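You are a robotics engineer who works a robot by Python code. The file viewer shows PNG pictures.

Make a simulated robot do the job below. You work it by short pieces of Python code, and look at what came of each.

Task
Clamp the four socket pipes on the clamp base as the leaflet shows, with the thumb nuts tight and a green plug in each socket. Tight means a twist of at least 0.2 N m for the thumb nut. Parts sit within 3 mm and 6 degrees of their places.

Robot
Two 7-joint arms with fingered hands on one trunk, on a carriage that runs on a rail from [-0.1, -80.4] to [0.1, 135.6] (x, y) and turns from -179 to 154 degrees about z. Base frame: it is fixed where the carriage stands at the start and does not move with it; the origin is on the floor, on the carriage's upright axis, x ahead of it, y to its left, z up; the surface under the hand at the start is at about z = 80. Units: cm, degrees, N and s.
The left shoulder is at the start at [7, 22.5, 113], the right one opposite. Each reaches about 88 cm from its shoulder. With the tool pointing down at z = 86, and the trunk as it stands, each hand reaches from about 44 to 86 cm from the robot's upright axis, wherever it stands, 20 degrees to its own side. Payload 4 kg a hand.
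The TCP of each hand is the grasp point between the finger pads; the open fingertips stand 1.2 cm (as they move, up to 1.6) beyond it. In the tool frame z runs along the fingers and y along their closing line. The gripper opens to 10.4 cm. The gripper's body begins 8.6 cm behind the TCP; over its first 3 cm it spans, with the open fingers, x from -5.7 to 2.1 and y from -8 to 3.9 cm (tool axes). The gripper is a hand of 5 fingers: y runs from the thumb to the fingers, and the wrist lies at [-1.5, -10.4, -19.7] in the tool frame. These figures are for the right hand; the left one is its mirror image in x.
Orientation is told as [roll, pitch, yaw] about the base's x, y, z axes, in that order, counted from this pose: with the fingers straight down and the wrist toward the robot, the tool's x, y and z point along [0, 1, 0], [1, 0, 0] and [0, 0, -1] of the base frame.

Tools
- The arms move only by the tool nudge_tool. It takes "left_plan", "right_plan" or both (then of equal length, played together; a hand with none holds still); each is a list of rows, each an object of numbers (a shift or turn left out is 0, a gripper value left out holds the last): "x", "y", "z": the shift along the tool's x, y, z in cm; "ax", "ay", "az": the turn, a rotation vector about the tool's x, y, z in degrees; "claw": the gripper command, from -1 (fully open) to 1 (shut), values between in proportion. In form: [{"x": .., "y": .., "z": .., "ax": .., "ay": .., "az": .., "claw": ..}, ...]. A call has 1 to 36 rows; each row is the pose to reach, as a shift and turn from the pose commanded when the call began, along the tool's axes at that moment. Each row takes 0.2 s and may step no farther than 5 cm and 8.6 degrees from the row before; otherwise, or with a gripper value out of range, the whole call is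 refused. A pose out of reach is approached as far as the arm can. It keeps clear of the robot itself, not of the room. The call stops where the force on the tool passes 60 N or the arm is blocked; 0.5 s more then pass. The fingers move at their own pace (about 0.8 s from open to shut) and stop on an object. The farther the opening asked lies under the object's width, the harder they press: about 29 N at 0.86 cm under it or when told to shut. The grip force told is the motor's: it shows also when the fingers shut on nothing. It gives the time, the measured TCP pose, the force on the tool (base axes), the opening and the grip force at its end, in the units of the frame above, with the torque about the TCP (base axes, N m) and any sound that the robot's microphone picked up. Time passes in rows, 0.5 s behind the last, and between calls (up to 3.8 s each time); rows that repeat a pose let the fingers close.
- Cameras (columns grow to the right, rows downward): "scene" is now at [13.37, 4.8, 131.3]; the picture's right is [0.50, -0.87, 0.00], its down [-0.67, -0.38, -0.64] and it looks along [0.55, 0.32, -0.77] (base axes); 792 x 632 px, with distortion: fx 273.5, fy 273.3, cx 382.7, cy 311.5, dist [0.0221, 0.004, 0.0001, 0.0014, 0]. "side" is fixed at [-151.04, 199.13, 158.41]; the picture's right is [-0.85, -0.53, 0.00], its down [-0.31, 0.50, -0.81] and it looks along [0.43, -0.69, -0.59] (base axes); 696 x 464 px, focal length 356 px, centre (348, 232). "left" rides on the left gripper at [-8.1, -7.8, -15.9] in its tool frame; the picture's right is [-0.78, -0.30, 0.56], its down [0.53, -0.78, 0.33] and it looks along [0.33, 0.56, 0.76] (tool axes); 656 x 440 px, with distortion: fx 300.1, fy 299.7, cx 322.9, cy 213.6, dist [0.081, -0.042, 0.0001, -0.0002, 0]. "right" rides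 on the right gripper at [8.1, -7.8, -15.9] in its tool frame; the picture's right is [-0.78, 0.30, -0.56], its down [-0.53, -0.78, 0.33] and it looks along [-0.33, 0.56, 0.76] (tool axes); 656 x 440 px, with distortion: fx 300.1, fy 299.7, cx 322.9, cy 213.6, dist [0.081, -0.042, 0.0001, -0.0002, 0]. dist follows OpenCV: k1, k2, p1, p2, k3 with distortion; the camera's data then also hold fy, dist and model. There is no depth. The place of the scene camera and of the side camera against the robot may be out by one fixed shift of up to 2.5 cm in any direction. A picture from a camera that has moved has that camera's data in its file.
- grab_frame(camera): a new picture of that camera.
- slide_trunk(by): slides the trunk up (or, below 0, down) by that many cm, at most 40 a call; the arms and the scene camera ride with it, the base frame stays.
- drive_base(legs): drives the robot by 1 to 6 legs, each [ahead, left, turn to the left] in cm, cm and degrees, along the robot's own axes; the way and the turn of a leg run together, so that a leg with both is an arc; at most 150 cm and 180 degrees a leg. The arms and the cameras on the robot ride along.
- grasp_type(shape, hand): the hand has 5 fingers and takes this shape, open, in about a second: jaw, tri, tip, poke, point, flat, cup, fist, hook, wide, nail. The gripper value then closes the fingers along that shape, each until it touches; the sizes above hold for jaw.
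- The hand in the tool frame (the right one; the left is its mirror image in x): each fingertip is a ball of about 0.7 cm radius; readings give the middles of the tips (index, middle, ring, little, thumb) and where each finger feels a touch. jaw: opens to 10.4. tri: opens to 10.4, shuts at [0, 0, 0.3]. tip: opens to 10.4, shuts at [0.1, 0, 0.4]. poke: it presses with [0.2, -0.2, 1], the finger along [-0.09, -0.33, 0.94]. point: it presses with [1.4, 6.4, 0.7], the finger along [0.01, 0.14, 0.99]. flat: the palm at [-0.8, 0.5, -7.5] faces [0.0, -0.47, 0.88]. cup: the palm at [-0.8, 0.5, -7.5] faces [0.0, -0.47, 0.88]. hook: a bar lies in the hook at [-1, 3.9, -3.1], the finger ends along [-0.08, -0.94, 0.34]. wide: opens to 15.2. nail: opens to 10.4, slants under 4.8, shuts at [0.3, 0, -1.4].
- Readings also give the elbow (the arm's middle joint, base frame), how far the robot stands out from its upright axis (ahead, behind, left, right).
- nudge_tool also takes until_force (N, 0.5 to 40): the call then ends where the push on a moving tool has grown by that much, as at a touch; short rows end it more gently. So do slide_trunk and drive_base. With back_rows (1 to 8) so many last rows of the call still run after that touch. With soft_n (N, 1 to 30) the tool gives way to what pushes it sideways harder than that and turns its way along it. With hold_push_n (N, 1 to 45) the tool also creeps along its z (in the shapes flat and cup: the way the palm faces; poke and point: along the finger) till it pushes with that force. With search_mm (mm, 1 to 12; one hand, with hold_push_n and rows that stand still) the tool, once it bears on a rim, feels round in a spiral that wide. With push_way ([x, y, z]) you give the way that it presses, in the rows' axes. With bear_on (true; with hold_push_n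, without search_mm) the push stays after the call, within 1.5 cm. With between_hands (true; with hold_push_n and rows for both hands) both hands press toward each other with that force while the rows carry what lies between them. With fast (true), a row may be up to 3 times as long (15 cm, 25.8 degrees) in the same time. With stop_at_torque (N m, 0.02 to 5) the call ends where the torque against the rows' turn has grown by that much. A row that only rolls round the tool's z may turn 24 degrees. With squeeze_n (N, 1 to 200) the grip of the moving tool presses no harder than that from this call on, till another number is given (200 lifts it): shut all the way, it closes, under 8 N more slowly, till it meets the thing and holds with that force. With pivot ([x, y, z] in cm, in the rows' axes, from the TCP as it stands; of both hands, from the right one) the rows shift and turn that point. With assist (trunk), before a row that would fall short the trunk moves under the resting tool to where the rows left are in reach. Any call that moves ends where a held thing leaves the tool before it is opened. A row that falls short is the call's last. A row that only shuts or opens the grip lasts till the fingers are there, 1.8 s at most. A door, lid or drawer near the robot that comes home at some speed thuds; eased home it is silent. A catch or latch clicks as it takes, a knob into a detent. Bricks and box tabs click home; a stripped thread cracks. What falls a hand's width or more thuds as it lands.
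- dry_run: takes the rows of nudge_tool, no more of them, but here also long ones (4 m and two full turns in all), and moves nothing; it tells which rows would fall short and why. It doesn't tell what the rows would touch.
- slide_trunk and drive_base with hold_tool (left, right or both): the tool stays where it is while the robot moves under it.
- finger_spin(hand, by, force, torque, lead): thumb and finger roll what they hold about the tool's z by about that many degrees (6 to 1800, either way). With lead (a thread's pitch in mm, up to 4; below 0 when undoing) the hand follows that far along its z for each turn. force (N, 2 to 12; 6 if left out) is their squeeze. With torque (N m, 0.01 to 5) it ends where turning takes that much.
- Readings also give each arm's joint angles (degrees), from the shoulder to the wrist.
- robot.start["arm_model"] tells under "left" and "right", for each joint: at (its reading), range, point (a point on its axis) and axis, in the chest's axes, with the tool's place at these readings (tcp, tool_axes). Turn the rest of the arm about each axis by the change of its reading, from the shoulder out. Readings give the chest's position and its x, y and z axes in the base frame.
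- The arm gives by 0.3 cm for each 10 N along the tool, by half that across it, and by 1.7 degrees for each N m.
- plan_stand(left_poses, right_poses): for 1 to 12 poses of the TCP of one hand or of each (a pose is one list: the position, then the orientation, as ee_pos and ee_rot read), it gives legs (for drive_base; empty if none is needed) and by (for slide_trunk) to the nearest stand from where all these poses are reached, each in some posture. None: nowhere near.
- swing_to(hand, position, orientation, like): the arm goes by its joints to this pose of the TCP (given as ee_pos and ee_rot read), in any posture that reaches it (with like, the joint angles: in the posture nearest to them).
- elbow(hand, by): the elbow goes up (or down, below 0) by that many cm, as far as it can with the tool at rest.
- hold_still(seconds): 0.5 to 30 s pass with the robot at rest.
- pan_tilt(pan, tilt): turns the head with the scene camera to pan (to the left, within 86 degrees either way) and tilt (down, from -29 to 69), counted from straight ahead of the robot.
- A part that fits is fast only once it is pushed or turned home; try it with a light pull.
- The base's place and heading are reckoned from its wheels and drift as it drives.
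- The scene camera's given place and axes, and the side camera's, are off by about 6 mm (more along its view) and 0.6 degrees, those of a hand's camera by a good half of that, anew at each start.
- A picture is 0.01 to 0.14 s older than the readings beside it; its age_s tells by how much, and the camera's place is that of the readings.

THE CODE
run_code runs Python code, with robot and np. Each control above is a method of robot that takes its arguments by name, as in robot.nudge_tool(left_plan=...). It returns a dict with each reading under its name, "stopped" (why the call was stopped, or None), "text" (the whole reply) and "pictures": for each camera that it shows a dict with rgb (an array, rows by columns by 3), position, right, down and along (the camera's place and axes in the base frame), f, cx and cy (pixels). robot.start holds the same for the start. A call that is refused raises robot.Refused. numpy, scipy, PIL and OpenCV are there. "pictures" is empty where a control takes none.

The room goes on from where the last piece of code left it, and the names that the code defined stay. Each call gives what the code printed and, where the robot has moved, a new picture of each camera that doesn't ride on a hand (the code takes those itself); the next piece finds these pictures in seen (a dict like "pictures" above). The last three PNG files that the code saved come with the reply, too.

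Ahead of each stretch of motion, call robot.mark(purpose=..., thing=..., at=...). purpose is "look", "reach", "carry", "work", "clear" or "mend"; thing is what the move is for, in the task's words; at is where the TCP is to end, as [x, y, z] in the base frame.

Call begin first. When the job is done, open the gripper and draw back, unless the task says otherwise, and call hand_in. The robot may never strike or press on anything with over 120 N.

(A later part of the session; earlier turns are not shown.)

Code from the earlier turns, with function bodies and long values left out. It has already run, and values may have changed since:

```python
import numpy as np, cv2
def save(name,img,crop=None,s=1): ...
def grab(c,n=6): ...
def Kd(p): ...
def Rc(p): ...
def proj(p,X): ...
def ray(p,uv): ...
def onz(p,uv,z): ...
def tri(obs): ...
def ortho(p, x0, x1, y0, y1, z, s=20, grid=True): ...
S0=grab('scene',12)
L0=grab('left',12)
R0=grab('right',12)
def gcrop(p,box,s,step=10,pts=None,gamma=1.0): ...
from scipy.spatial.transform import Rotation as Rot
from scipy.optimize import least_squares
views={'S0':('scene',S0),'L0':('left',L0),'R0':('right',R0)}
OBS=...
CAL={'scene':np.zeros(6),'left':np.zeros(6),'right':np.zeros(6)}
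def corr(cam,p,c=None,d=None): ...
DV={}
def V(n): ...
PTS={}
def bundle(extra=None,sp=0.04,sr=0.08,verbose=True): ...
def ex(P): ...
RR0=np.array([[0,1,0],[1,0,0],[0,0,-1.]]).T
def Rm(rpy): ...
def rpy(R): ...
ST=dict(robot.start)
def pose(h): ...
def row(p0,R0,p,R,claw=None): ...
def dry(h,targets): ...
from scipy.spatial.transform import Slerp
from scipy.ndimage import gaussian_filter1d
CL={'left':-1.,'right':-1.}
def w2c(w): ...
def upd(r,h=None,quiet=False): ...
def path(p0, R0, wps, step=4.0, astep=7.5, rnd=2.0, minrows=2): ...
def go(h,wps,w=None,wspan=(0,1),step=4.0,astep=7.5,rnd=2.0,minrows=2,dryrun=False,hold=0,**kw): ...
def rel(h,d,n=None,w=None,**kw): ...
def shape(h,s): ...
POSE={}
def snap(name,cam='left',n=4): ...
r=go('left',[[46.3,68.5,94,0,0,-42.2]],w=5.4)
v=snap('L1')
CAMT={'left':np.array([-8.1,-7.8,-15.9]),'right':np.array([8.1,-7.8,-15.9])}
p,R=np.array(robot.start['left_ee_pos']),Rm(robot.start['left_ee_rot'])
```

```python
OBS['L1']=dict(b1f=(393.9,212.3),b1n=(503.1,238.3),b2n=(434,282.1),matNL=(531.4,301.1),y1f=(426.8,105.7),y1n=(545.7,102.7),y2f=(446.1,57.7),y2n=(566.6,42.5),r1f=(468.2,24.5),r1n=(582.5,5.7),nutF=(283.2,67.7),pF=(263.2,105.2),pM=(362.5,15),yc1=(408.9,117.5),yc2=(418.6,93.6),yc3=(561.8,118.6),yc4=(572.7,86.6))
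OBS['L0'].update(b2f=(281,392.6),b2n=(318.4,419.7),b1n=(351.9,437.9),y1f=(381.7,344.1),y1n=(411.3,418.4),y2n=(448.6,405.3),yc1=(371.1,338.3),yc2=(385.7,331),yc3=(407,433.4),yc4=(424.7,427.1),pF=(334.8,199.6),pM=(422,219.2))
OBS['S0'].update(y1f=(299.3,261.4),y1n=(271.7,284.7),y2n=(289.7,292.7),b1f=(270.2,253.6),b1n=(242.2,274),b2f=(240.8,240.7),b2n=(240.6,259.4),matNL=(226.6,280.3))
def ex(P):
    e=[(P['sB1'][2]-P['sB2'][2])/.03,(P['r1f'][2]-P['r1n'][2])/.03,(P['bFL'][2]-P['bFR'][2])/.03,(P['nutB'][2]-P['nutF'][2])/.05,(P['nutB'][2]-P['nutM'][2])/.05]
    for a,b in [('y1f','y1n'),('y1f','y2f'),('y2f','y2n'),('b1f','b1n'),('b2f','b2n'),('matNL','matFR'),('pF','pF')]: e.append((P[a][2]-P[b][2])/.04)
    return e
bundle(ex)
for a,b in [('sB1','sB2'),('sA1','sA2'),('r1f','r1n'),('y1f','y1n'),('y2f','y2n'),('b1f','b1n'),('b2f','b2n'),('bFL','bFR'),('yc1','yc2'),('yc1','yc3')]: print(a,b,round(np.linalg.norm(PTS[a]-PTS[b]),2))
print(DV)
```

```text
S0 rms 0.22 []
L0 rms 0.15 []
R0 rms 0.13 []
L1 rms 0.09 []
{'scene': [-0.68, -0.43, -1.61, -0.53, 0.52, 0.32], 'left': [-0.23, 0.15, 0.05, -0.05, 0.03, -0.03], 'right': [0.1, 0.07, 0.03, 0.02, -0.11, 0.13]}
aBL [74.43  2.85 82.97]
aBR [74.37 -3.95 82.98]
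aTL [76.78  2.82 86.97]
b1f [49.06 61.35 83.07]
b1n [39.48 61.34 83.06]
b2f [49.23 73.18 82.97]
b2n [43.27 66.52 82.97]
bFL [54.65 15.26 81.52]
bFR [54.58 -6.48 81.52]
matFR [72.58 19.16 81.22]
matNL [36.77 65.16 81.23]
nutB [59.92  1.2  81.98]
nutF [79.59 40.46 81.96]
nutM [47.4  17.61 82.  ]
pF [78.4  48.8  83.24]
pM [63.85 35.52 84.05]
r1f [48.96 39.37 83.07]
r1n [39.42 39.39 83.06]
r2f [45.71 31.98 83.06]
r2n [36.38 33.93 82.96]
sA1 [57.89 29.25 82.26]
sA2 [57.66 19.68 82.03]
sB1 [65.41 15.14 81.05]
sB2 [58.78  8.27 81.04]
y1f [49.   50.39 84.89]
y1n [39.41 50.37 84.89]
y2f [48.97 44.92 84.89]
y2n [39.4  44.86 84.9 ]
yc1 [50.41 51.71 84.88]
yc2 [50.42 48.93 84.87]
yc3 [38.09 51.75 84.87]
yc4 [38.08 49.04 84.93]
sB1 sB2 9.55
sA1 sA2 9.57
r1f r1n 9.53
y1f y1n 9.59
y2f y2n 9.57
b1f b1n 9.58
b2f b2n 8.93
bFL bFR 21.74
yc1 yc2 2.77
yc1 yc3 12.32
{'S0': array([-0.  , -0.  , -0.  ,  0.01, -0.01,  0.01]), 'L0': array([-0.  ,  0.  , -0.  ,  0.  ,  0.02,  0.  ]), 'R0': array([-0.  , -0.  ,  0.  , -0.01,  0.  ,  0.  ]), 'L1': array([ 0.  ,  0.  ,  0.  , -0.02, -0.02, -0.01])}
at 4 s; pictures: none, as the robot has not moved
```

```python
def cp(o,s,pts): return [(o[0]+x/s,o[1]+y/s) for x,y in pts]
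v=V('L1')
A=onz(v,cp((330,180),7,[(399,124),(578,162),(765,202),(876,226),(1100,270),(1394,328),(334,290)]),83.06); print(A)
B=onz(v,cp((330,180),7,[(763,563),(572,680),(413,775),(326,820),(205,912)]),82.9); print(B,np.linalg.norm(np.diff(B,axis=0),axis=1))
print(onz(v,cp((330,180),7,[(1330,593),(375,325)]),81.23))
print(onz(v,cp((330,180),7,[(935,775),(810,590),(168,1194)]),80.9))
for z in [82.4,82.7,83.0]:
    print(z,onz(V('L0'),[(281,392.6),(318.4,419.7)],z)[:,:2].ravel(),onz(V('L0'),cp((260,300),7,[(130,567),(99,678),(437,936),(478,793)]),z)[:,:2].ravel())
save('a.png',np.vstack([ortho(V('L0'),36,54,57,80,82.9,40,grid=2),ortho(V('L1'),36,54,57,80,82.9,40,grid=2)]))
save('b.png',gcrop(V('S0'),(225,228,290,290),16,gamma=0.55))
```

```text
[[50.41 59.98 83.06]
 [47.56 60.   83.06]
 [44.94 60.02 83.06]
 [43.53 60.04 83.06]
 [40.98 60.01 83.06]
 [38.1  59.99 83.06]
 [50.42 62.68 83.06]]
[[43.5  64.58 82.9 ]
 [45.24 66.8  82.9 ]
 [46.8  68.73 82.9 ]
 [47.73 69.74 82.9 ]
 [48.93 71.56 82.9 ]] [2.82 2.48 1.38 2.18]
[[38.11 62.69 81.23]
 [50.57 62.68 81.23]]
[[41.39 66.19 80.9 ]
 [43.45 64.48 80.9 ]
 [48.98 75.5  80.9 ]]
82.4 [49.33 73.71 43.28 66.98] [51.28 73.77 49.19 75.49 41.33 66.85 43.57 64.76]
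82.7 [49.28 73.45 43.27 66.76] [51.22 73.51 49.14 75.22 41.33 66.64 43.55 64.56]
83.0 [49.23 73.19 43.25 66.54] [51.16 73.26 49.09 74.95 41.33 66.42 43.54 64.36]
at 4 s; pictures: a.png, b.png
```

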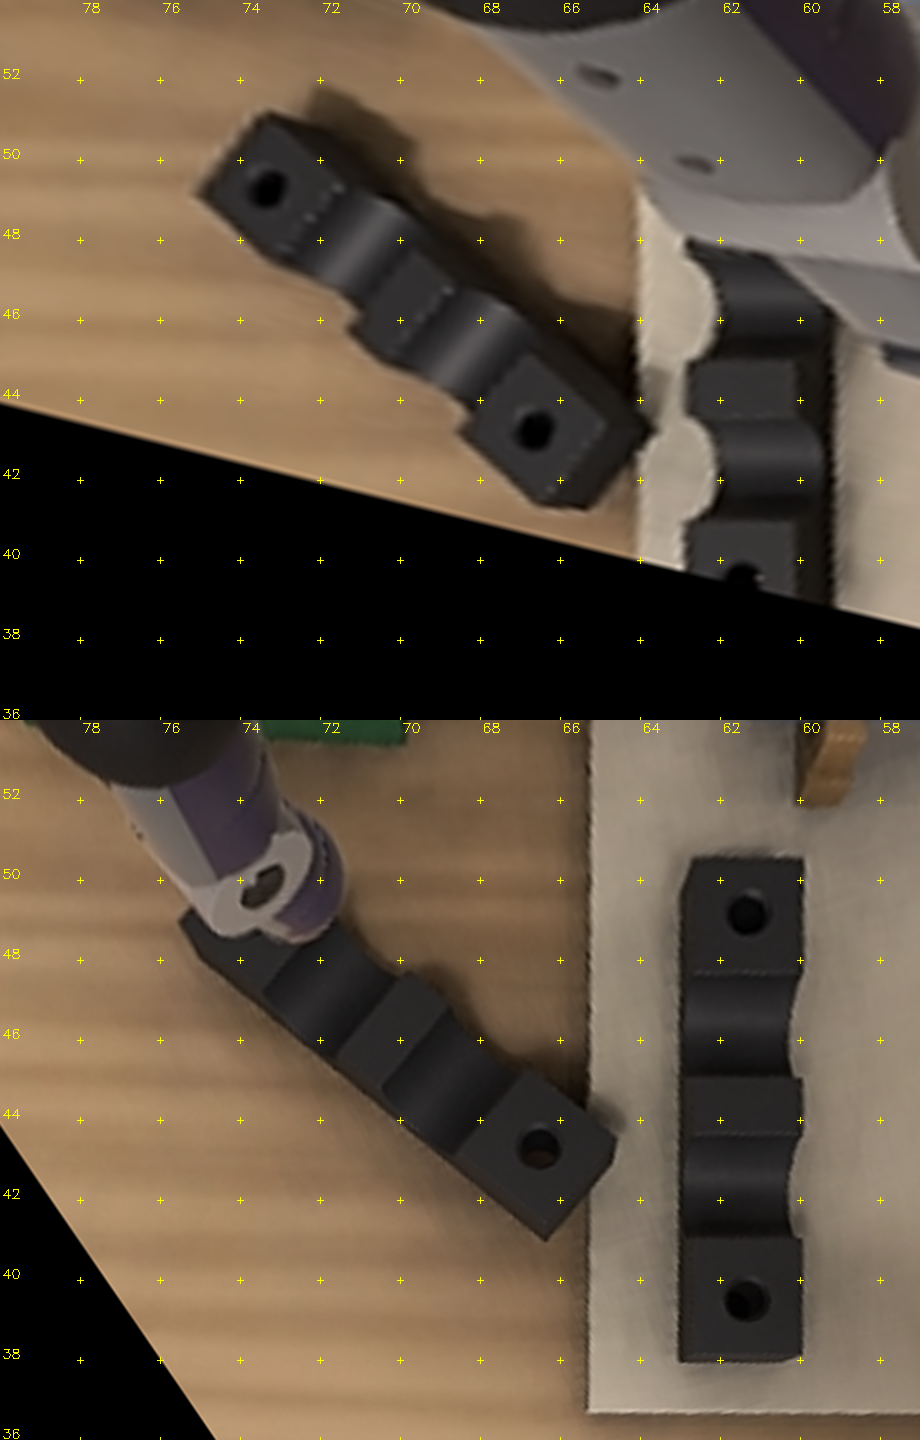

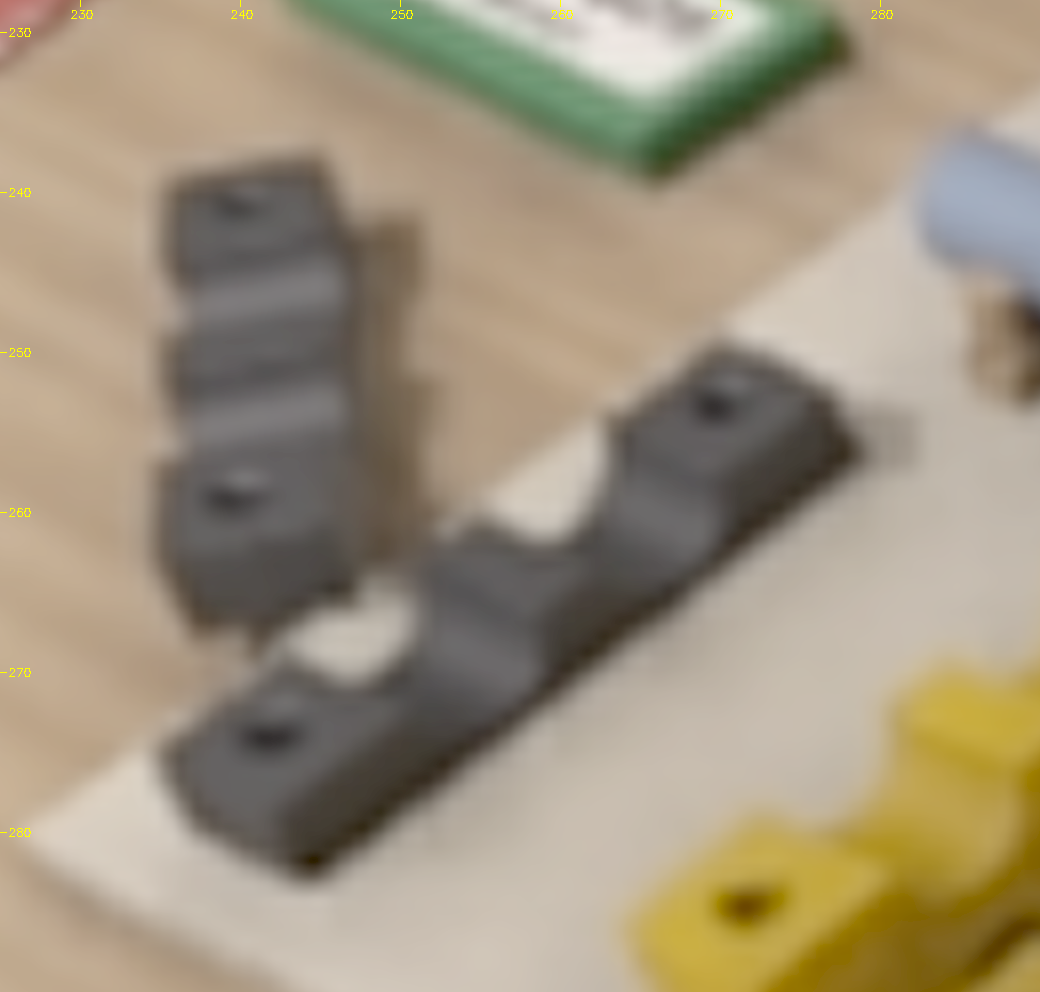

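```python
MR={}
Rl=Rc(L0)@Rm([0,-0.05,0]); Rr=Rc(R0)@Rm([0,0,0])
print(Rl.round(4),Rr.round(4))
MR['right']=Rr; M=np.diag([-1,1,1.]); MR['left']=np.diag([-1,1,1.])@Rr@M
print(np.degrees(Rot.from_matrix(MR['left']@Rl.T).as_rotvec()))
def tcp_from(cam,p):
    R=Rc(p).T@MR[cam]; return np.array(p['position'])-R@CAMT[cam],R
for n in ['L0','L1','R0']:
    p,R=tcp_from(*views[n]); print(n,p,rpy(R))
for i in range(2):
    print(robot.grab_frame(camera='left')['text'])
p,R=tcp_from('right',robot.grab_frame(camera='right')['pictures']['right']); print(p,rpy(R))
print(seen['scene']['position'])
```

```text
[[-0.78 -0.3   0.56]
 [ 0.53 -0.78  0.33]
 [ 0.34  0.55  0.76]] [[-0.78  0.29 -0.56]
 [-0.53 -0.78  0.33]
 [-0.33  0.56  0.76]]
[-0.14  0.04 -0.01]
L0 [ 49.05  38.74 116.46] [0.   0.07 0.07]
L1 [46.03 68.59 94.21] [ -0.22   0.06 -42.16]
R0 [ 57.37  -7.33 114.97] [0. 0. 0.]
taken
taken
[ 57.4   -7.33 114.96] [-0.01 -0.    0.  ]
[ 13.4    4.8  131.09]
at 4 s; pictures: none, as the robot has not moved
```

```python
def pose(h):
    return tcp_from(h,robot.grab_frame(camera=h)['pictures'][h])
def show(h='left'):
    p,R=pose(h); print('settled',p,rpy(R))
r=go('left',[[46.3,70.1,87,0,0,-39.7],[46.3,70.1,82.45,0,0,-39.7]],step=3,rnd=1)
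show(); print(r['left_fingertips'])
v=snap('L2')
save('a.png',gcrop(v,(200,100,560,400),4,step=20,gamma=0.7))
```

```text
t 5.1 stop: None | pos [46.6, 69.98, 82.76] rot [0.5, 0.2, -39.6] F [-0.8, -1.2, 16.8] T [0.44, 0.43, 0.05] w 5.42 grip 0.0
settled [46.57 70.05 82.96] [  0.62   0.42 -39.71]
[[-0.89, 3.42, 0.49], [0.92, 3.37, 0.29], [2.54, -0.71, -5.51], [3.57, -0.83, -6.2], [0.04, -3.45, 0.29]]
at 6 s; pictures: scene, side, a.png
```

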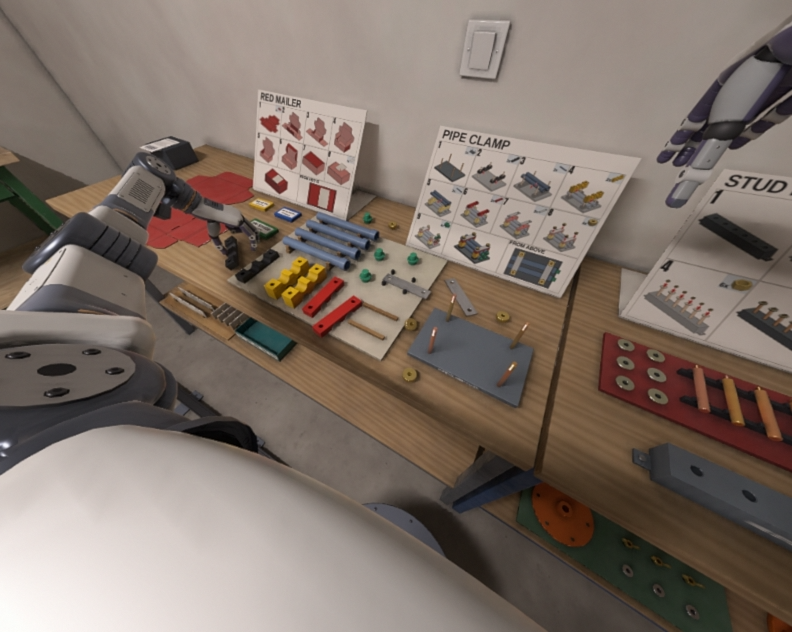

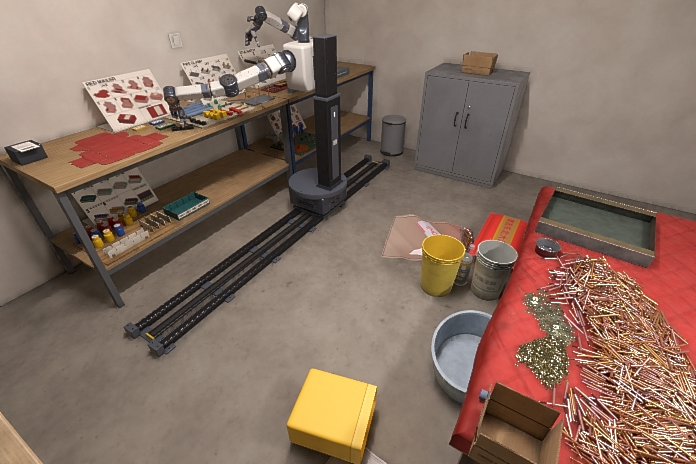

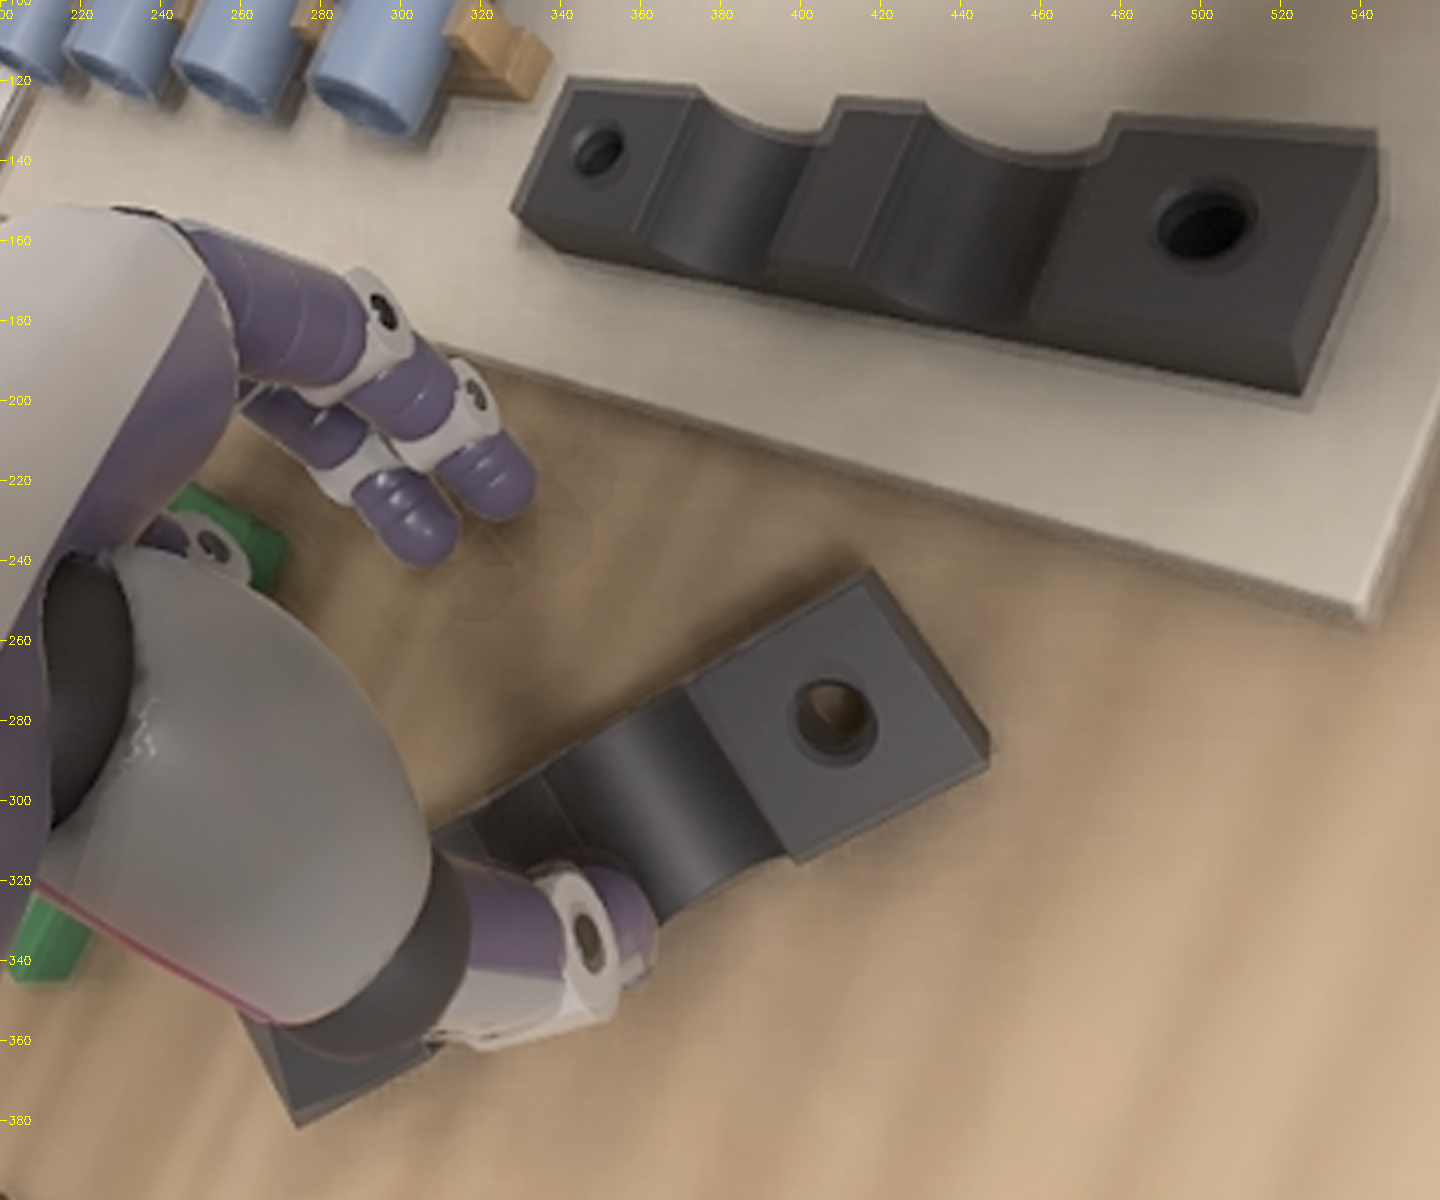

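```python
print(r['text'])
show()
v=snap('L2'); s=snap('S2','scene')
save('a.png',gcrop(v,(200,100,560,400),4,step=20,gamma=0.7))
save('b.png',gcrop(s,(190,205,300,295),12,gamma=0.6))
save('c.png',ortho(v,36,54,57,80,82.6,40,grid=2))
```

```text
clock: 5.1
left_ee_pos: [46.6, 69.98, 82.76]
left_ee_rot: [0.5, 0.2, -39.6]
left_wrist_force: [-0.8, -1.2, 16.8]
left_ft_torque: [0.44, 0.43, 0.05]
left_width: 5.42
left_grip_force: 0.0
left_shape: tri
left_fingertips: [[-0.89, 3.42, 0.49], [0.92, 3.37, 0.29], [2.54, -0.71, -5.51], [3.57, -0.83, -6.2], [0.04, -3.45, 0.29]]
left_touch: [-, -, -, -, [0.39, -3.96, 1.09]]
left_joint angles: [48.8, 66.5, -26.4, 27.8, 98.0, -85.6, -88.9]
left_elbow: [18.94, 53.24, 104.48]
right_ee_pos: [57.28, -7.56, 115.11]
right_ee_rot: [0.1, -0.1, 0.0]
right_wrist_force: [-0.6, 0.2, -0.6]
right_ft_torque: [-0.05, 0.02, 0.0]
right_width: 10.34
right_grip_force: 0.2
right_shape: jaw
right_fingertips: [[0.63, 5.79, 0.28], [-1.01, 5.84, 0.38], [-2.85, 5.98, -0.04], [-4.32, 5.67, -1.86], [0.04, -5.83, 0.24]]
right_joint angles: [101.6, 25.8, -66.8, 95.0, -112.2, 102.5, -118.0]
right_elbow: [37.59, -35.61, 120.07]
left joints allow a turn about the tool's z of: [0.0, -60.0]
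trunk travel left (down, up): [-62.5, 31.5]
robot x, y, heading: [0.2, -0.11, 0.1]
stands out: [64.9, 22.8, 157.6, 102.4]
chest position: [-0.34, -0.31, 112.86]
chest axes: [[1.0, -0.0001, 0.0015], [0.0001, 1.0, 0.0024], [-0.0015, -0.0024, 1.0]]
head pan, tilt: [29.9, 50.3]
settled [46.26 70.23 82.79] [  0.53   0.78 -39.61]
at 6 s; pictures: a.png, b.png, c.png
```

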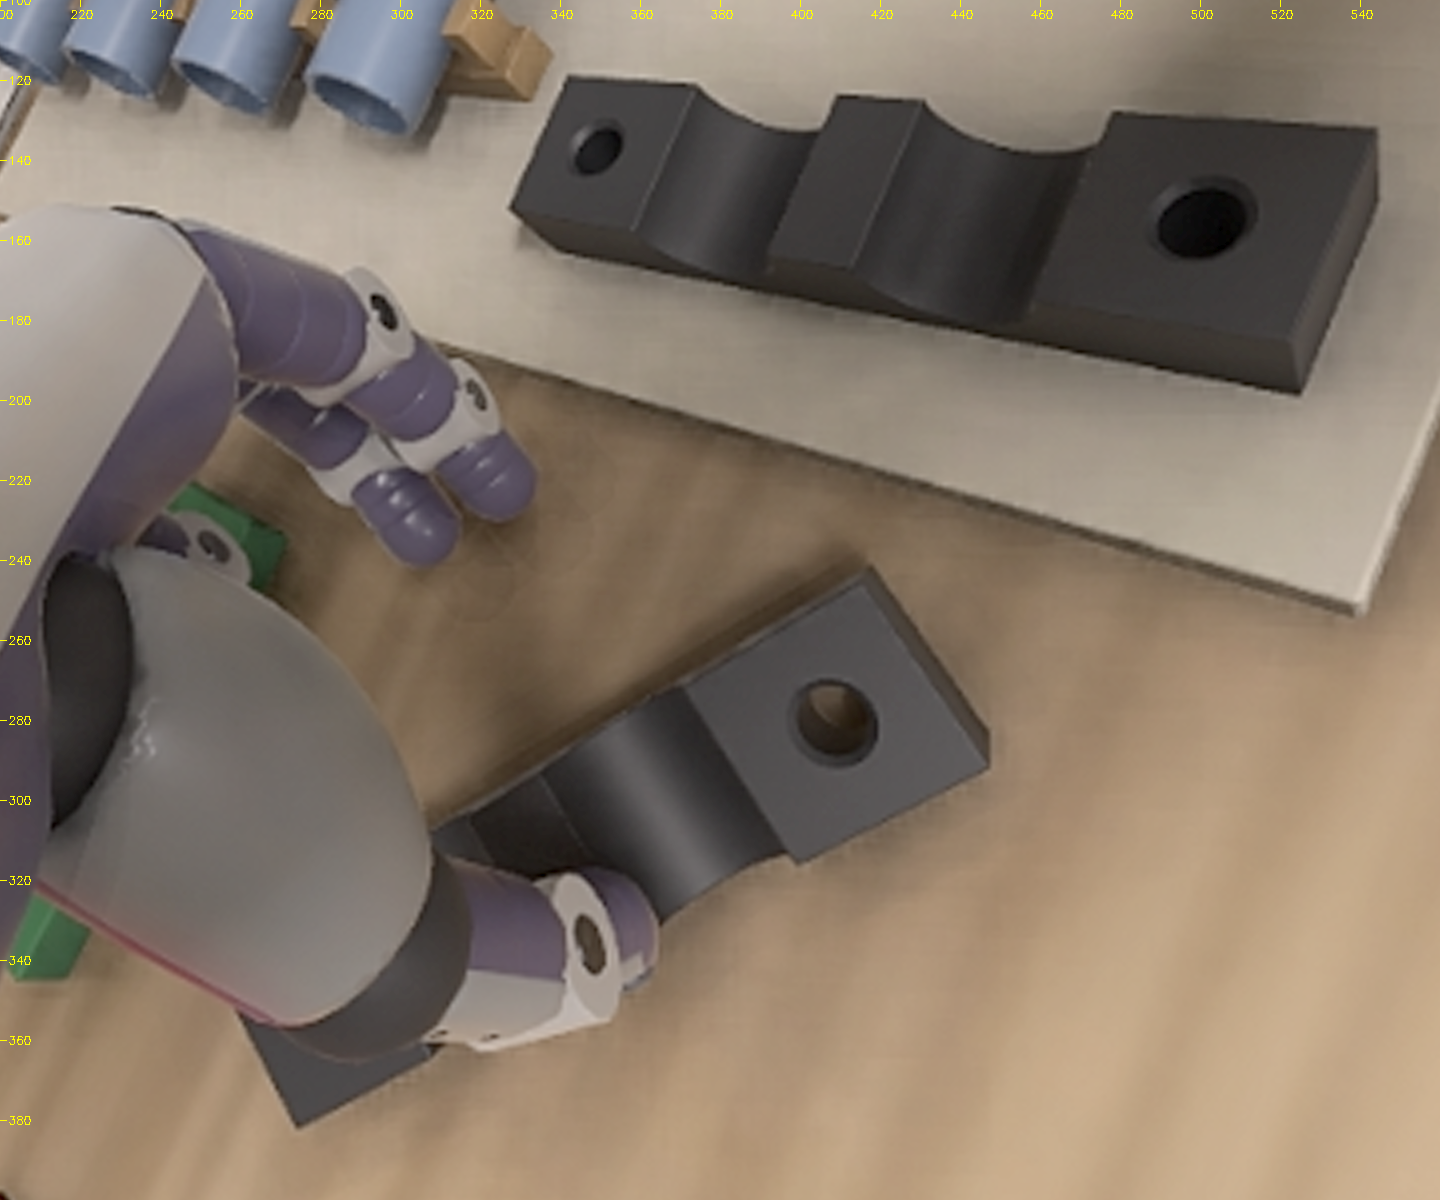

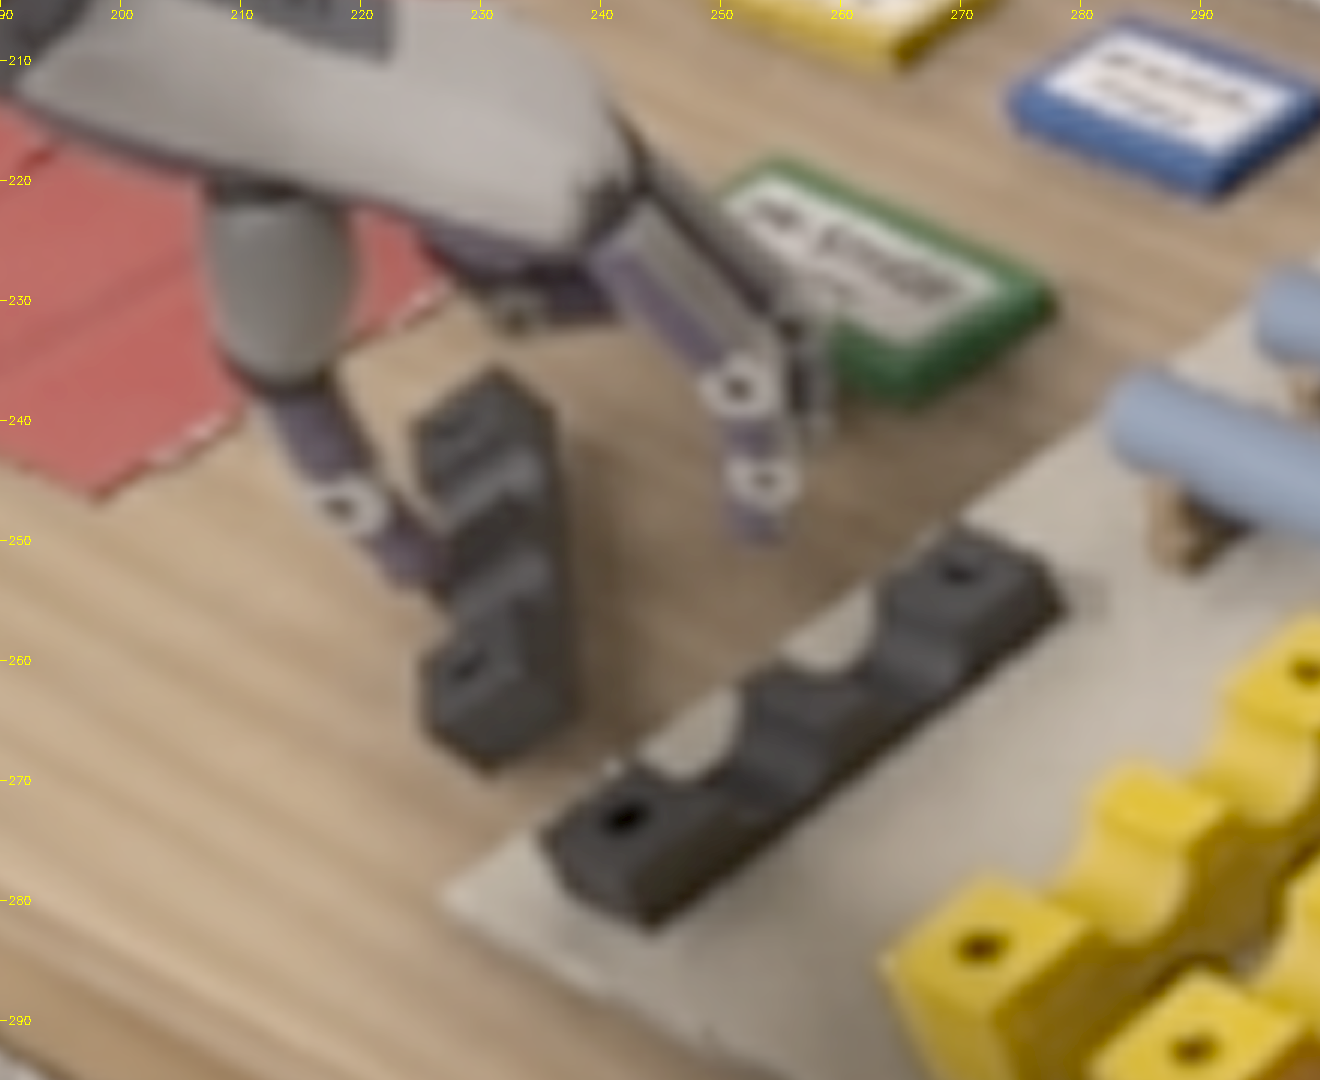

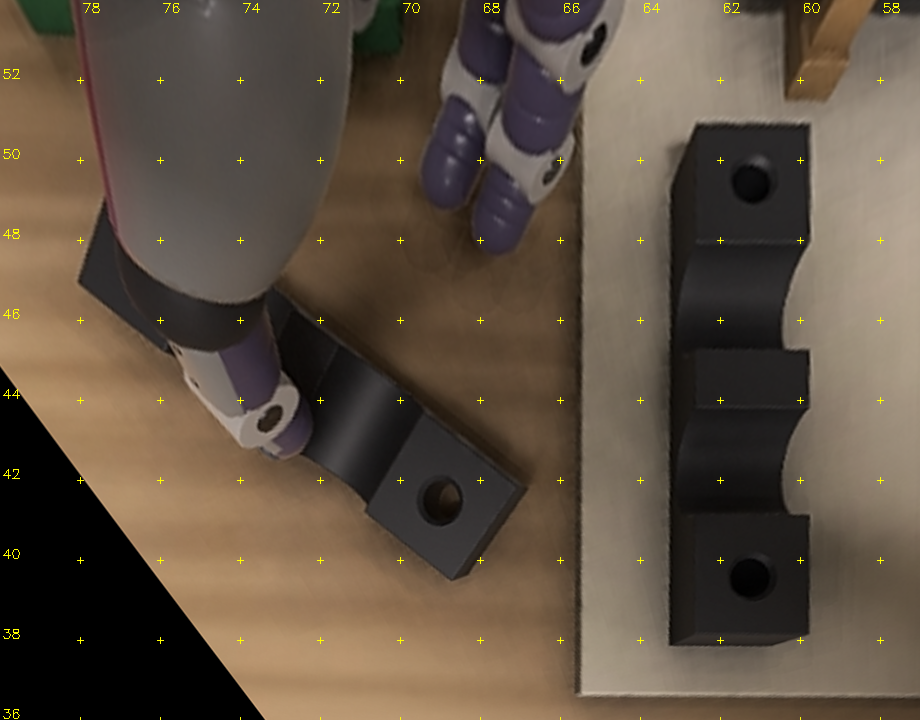

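```python
p0,R0_=tcp_from(*views['L1'])
W=[([46.3,70.1,87],Rm([0,0,-39.7])),([46.3,70.1,82.45],Rm([0,0,-39.7]))]
for p,R,u in path(p0,R0_,W,3,7.5,1): print(p,rpy(R),{k:round(v,2) for k,v in row(p0,R0_,p,R).items()})
save('a.png',np.hstack([gcrop(S0,(215,225,295,295),10,gamma=0.55),gcrop(V('S2'),(215,225,295,295),10,gamma=0.55)]))
sd=grab('side',8); save('b.png',gcrop(sd,(150,75,230,140),14,gamma=0.7))
```

```text
[46.08 68.87 92.87] [ -0.17   0.05 -41.7 ] {'x': 0.25, 'y': -0.15, 'z': 1.34, 'ax': -0.01, 'ay': 0.04, 'az': -0.46}
[46.19 69.5  89.88] [ -0.09   0.03 -40.68] {'x': 0.8, 'y': -0.48, 'z': 4.33, 'ax': -0.04, 'ay': 0.13, 'az': -1.48}
[46.29 70.03 86.88] [  0.    0.  -39.7] {'x': 1.27, 'y': -0.77, 'z': 7.33, 'ax': -0.07, 'ay': 0.21, 'az': -2.46}
[46.3  70.1  83.83] [  0.    0.  -39.7] {'x': 1.35, 'y': -0.8, 'z': 10.38, 'ax': -0.07, 'ay': 0.21, 'az': -2.46}
[46.3  70.1  82.45] [  0.    0.  -39.7] {'x': 1.35, 'y': -0.8, 'z': 11.76, 'ax': -0.07, 'ay': 0.21, 'az': -2.46}
at 6 s; pictures: a.png, b.png
```

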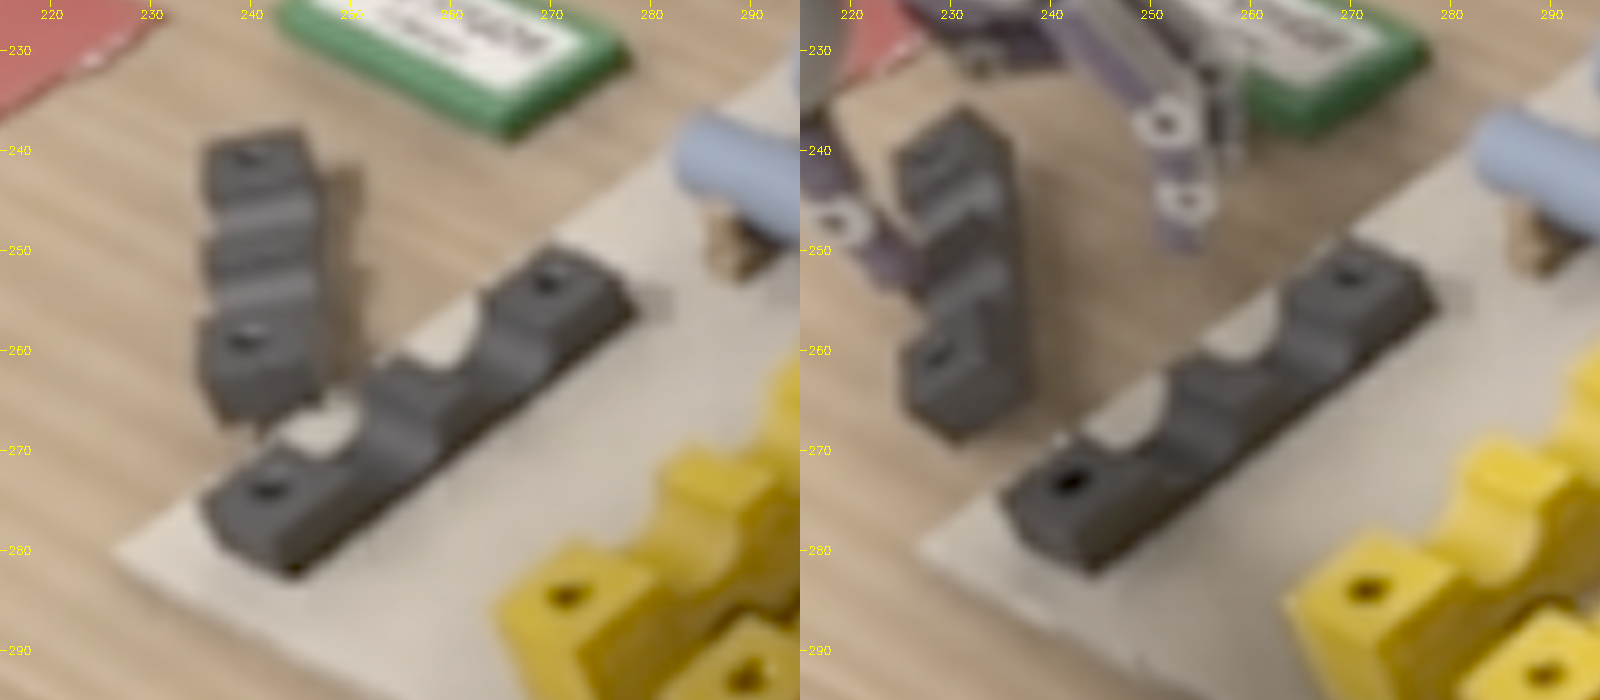

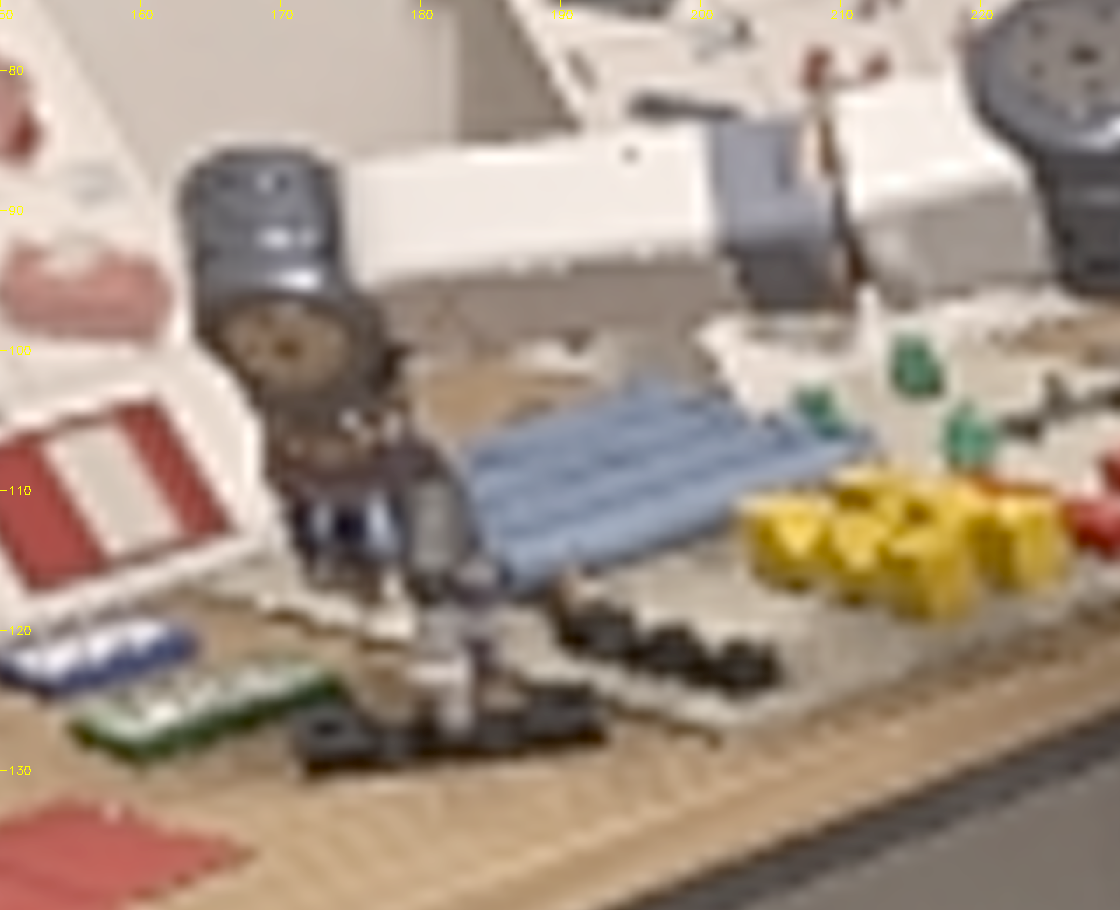

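```python
def snap(name,cam='left',n=4):
    robot.grab_frame(camera=cam)
    p=grab(cam,n); views[name]=(cam,p); DV.pop(name,None)
    return V(name)
robot.mark(purpose='mend',thing='black saddle',at=[46.3,70.1,85.7])
r=rel('left',[0,0,3.3],n=5)
show()
v=snap('L3')
save('a.png',gcrop(v,(200,100,560,400),4,step=20,gamma=0.7))
save('c.png',ortho(v,36,54,57,80,82.6,50,grid=2))
```

```text
t 7.0 stop: None | pos [46.38, 70.0, 85.6] rot [0.2, -0.2, -39.7] F [0.3, 0.0, -1.0] T [0.01, 0.01, 0.0] w 5.3 grip 0.0
settled [46.39 70.05 85.51] [  0.21  -0.12 -39.72]
at 7 s; pictures: scene, side, a.png, c.png
```

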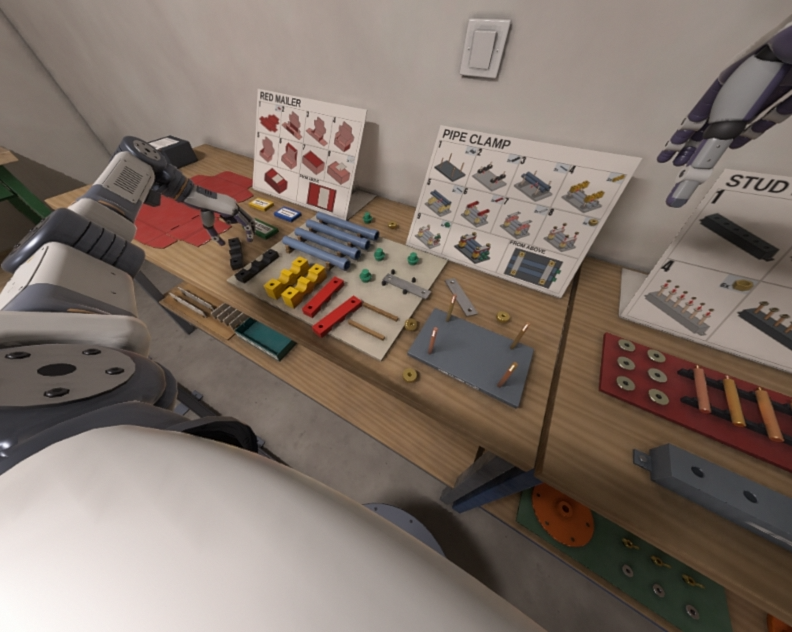

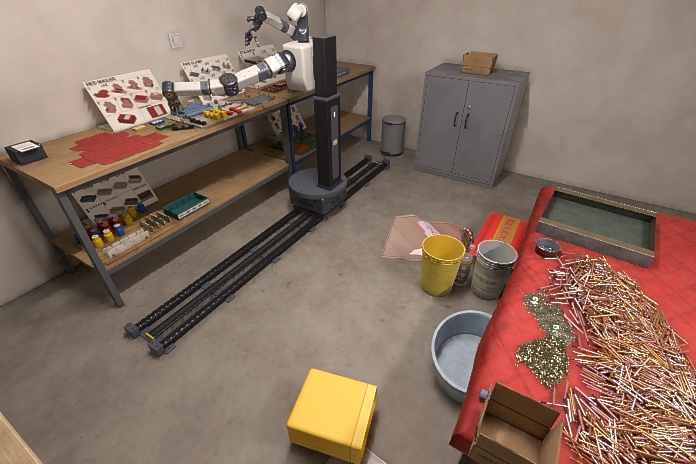

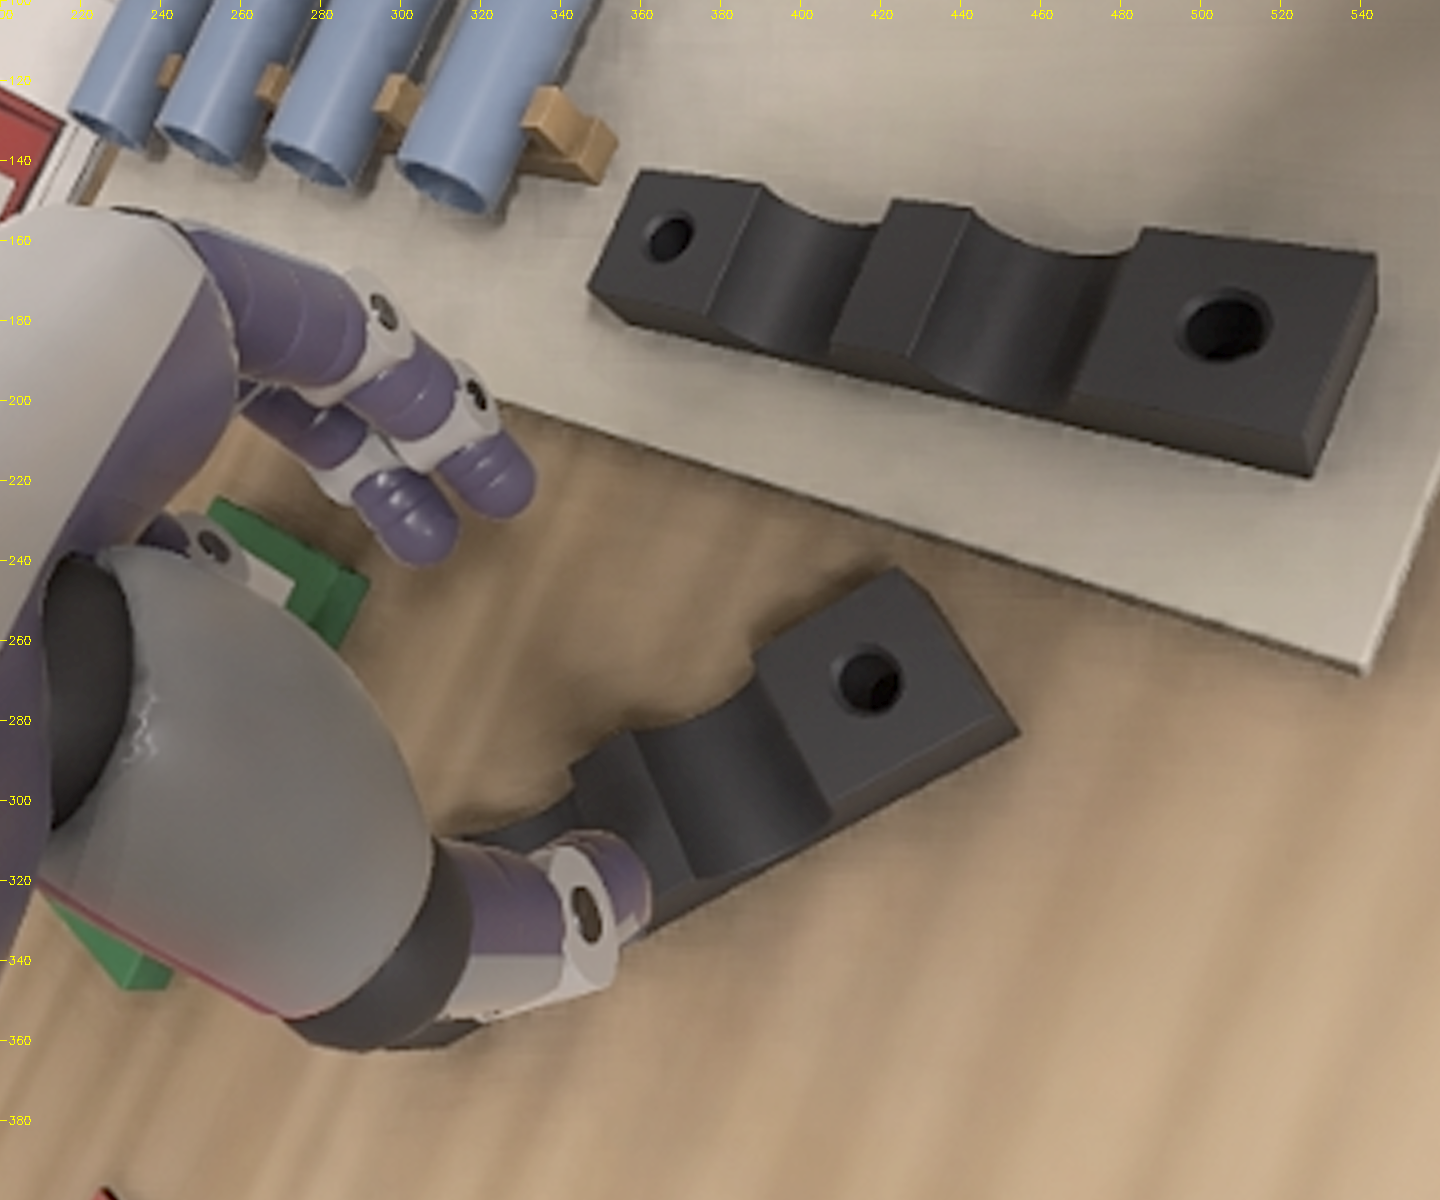

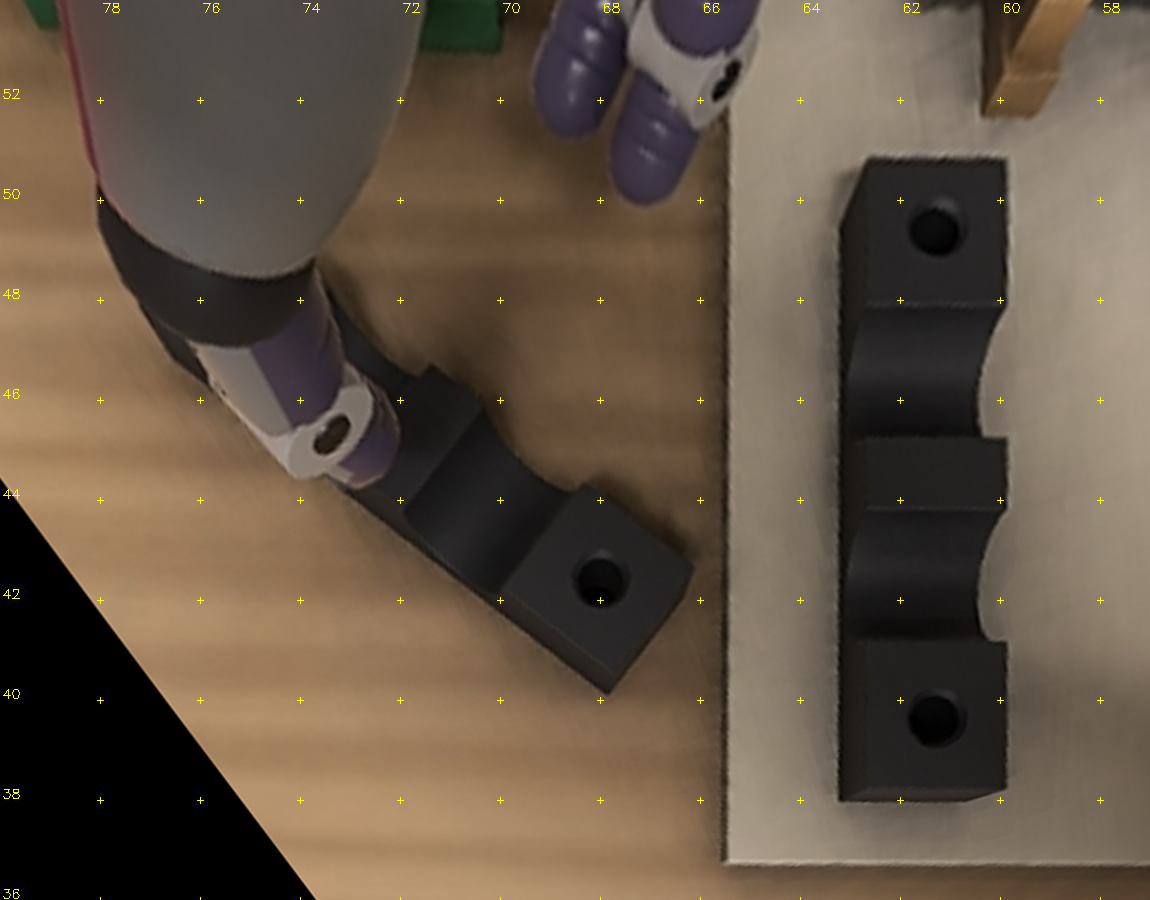

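```python
OBS['L3']=dict(b1f=(367,159),b1n=(505.8,180.8),matNL=(541.5,266.7))
for o in OBS.values(): o.pop('b2f',None); o.pop('b2n',None)
def ex(P):
    e=[(P['sB1'][2]-P['sB2'][2])/.03,(P['r1f'][2]-P['r1n'][2])/.03,(P['bFL'][2]-P['bFR'][2])/.03,(P['nutB'][2]-P['nutF'][2])/.05,(P['nutB'][2]-P['nutM'][2])/.05]
    for a,b in [('y1f','y1n'),('y1f','y2f'),('y2f','y2n'),('b1f','b1n'),('matNL','matFR')]: e.append((P[a][2]-P[b][2])/.04)
    return e
bundle(ex,sp=0.08,sr=0.12,verbose=False); print(CAL,DV['L3'],PTS['b1f'],PTS['b1n'],PTS['matNL'])
def fitplane(v,uv,model,x0,full=False):
    # model: Nx3 in part frame; pose x,y,z,yaw (,roll,pitch)
    model=np.array(model,float)
    def T(x):
        R=Rot.from_euler('xyz',[x[4],x[5],x[3]] if full else [0,0,x[3]],degrees=True).as_matrix(); return model@R.T+x[:3]
    s=least_squares(lambda x:(proj(v,T(x))-np.array(uv)).ravel(),np.r_[x0,0,0] if full else x0)
    return s.x,np.sqrt((s.fun**2).mean())
v=V('L3')
uv=cp((200,100),4,[(867,681),(898,567),(752,655),(632,729),(569,768),(994,712),(834,806),(697,878)])
mod=[(-4.8,0,0),(-6.17,-1.37,0),(-3.29,-1.37,0),(-.71,-1.37,0),(.71,-1.37,0),(-6.17,1.37,0),(-3.29,1.37,0),(-.71,1.37,0)]
print(fitplane(v,uv,mod,[45,71,82.6,51]))
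uv=cp((200,100),4,[(668,236),(1223,323),(640,170),(762,184),(893,198),(972,208),(1143,227),(1376,254),(588,287),(1302,428)])
mod=[(4.8,0,0),(-4.8,0,0),(6.17,-1.37,0),(3.29,-1.37,0),(.71,-1.37,0),(-.71,-1.37,0),(-3.29,-1.37,0),(-6.17,-1.37,0),(6.17,1.37,0),(-6.17,1.37,0)]
print(fitplane(v,uv,mod,[44,61,83,0]))
print(onz(v,cp((200,100),4,[(1020,734)]),80.75),onz(v,cp((200,100),4,[(994,712)]),82.55))
```

```text
{'scene': array([-0.65, -0.26, -1.53, -0.39,  0.4 ,  0.33]), 'left': array([-0.17,  0.13,  0.01, -0.06,  0.07, -0.07]), 'right': array([ 0.08,  0.06,  0.04,  0.04, -0.11,  0.13])} [-0.02 -0.01  0.02 -0.01  0.   -0.03] [49.08 61.33 83.02] [39.48 61.33 83.02] [36.77 65.13 81.2 ]
(array([45.44, 71.7 , 82.05, 52.57]), np.float64(0.3104567970774319))
(array([44.3 , 61.32, 82.93,  0.18]), np.float64(0.46455147082832055))
[[40.52 67.7  80.75]] [[40.48 67.65 82.55]]
at 7 s; pictures: none, as the robot has not moved
```

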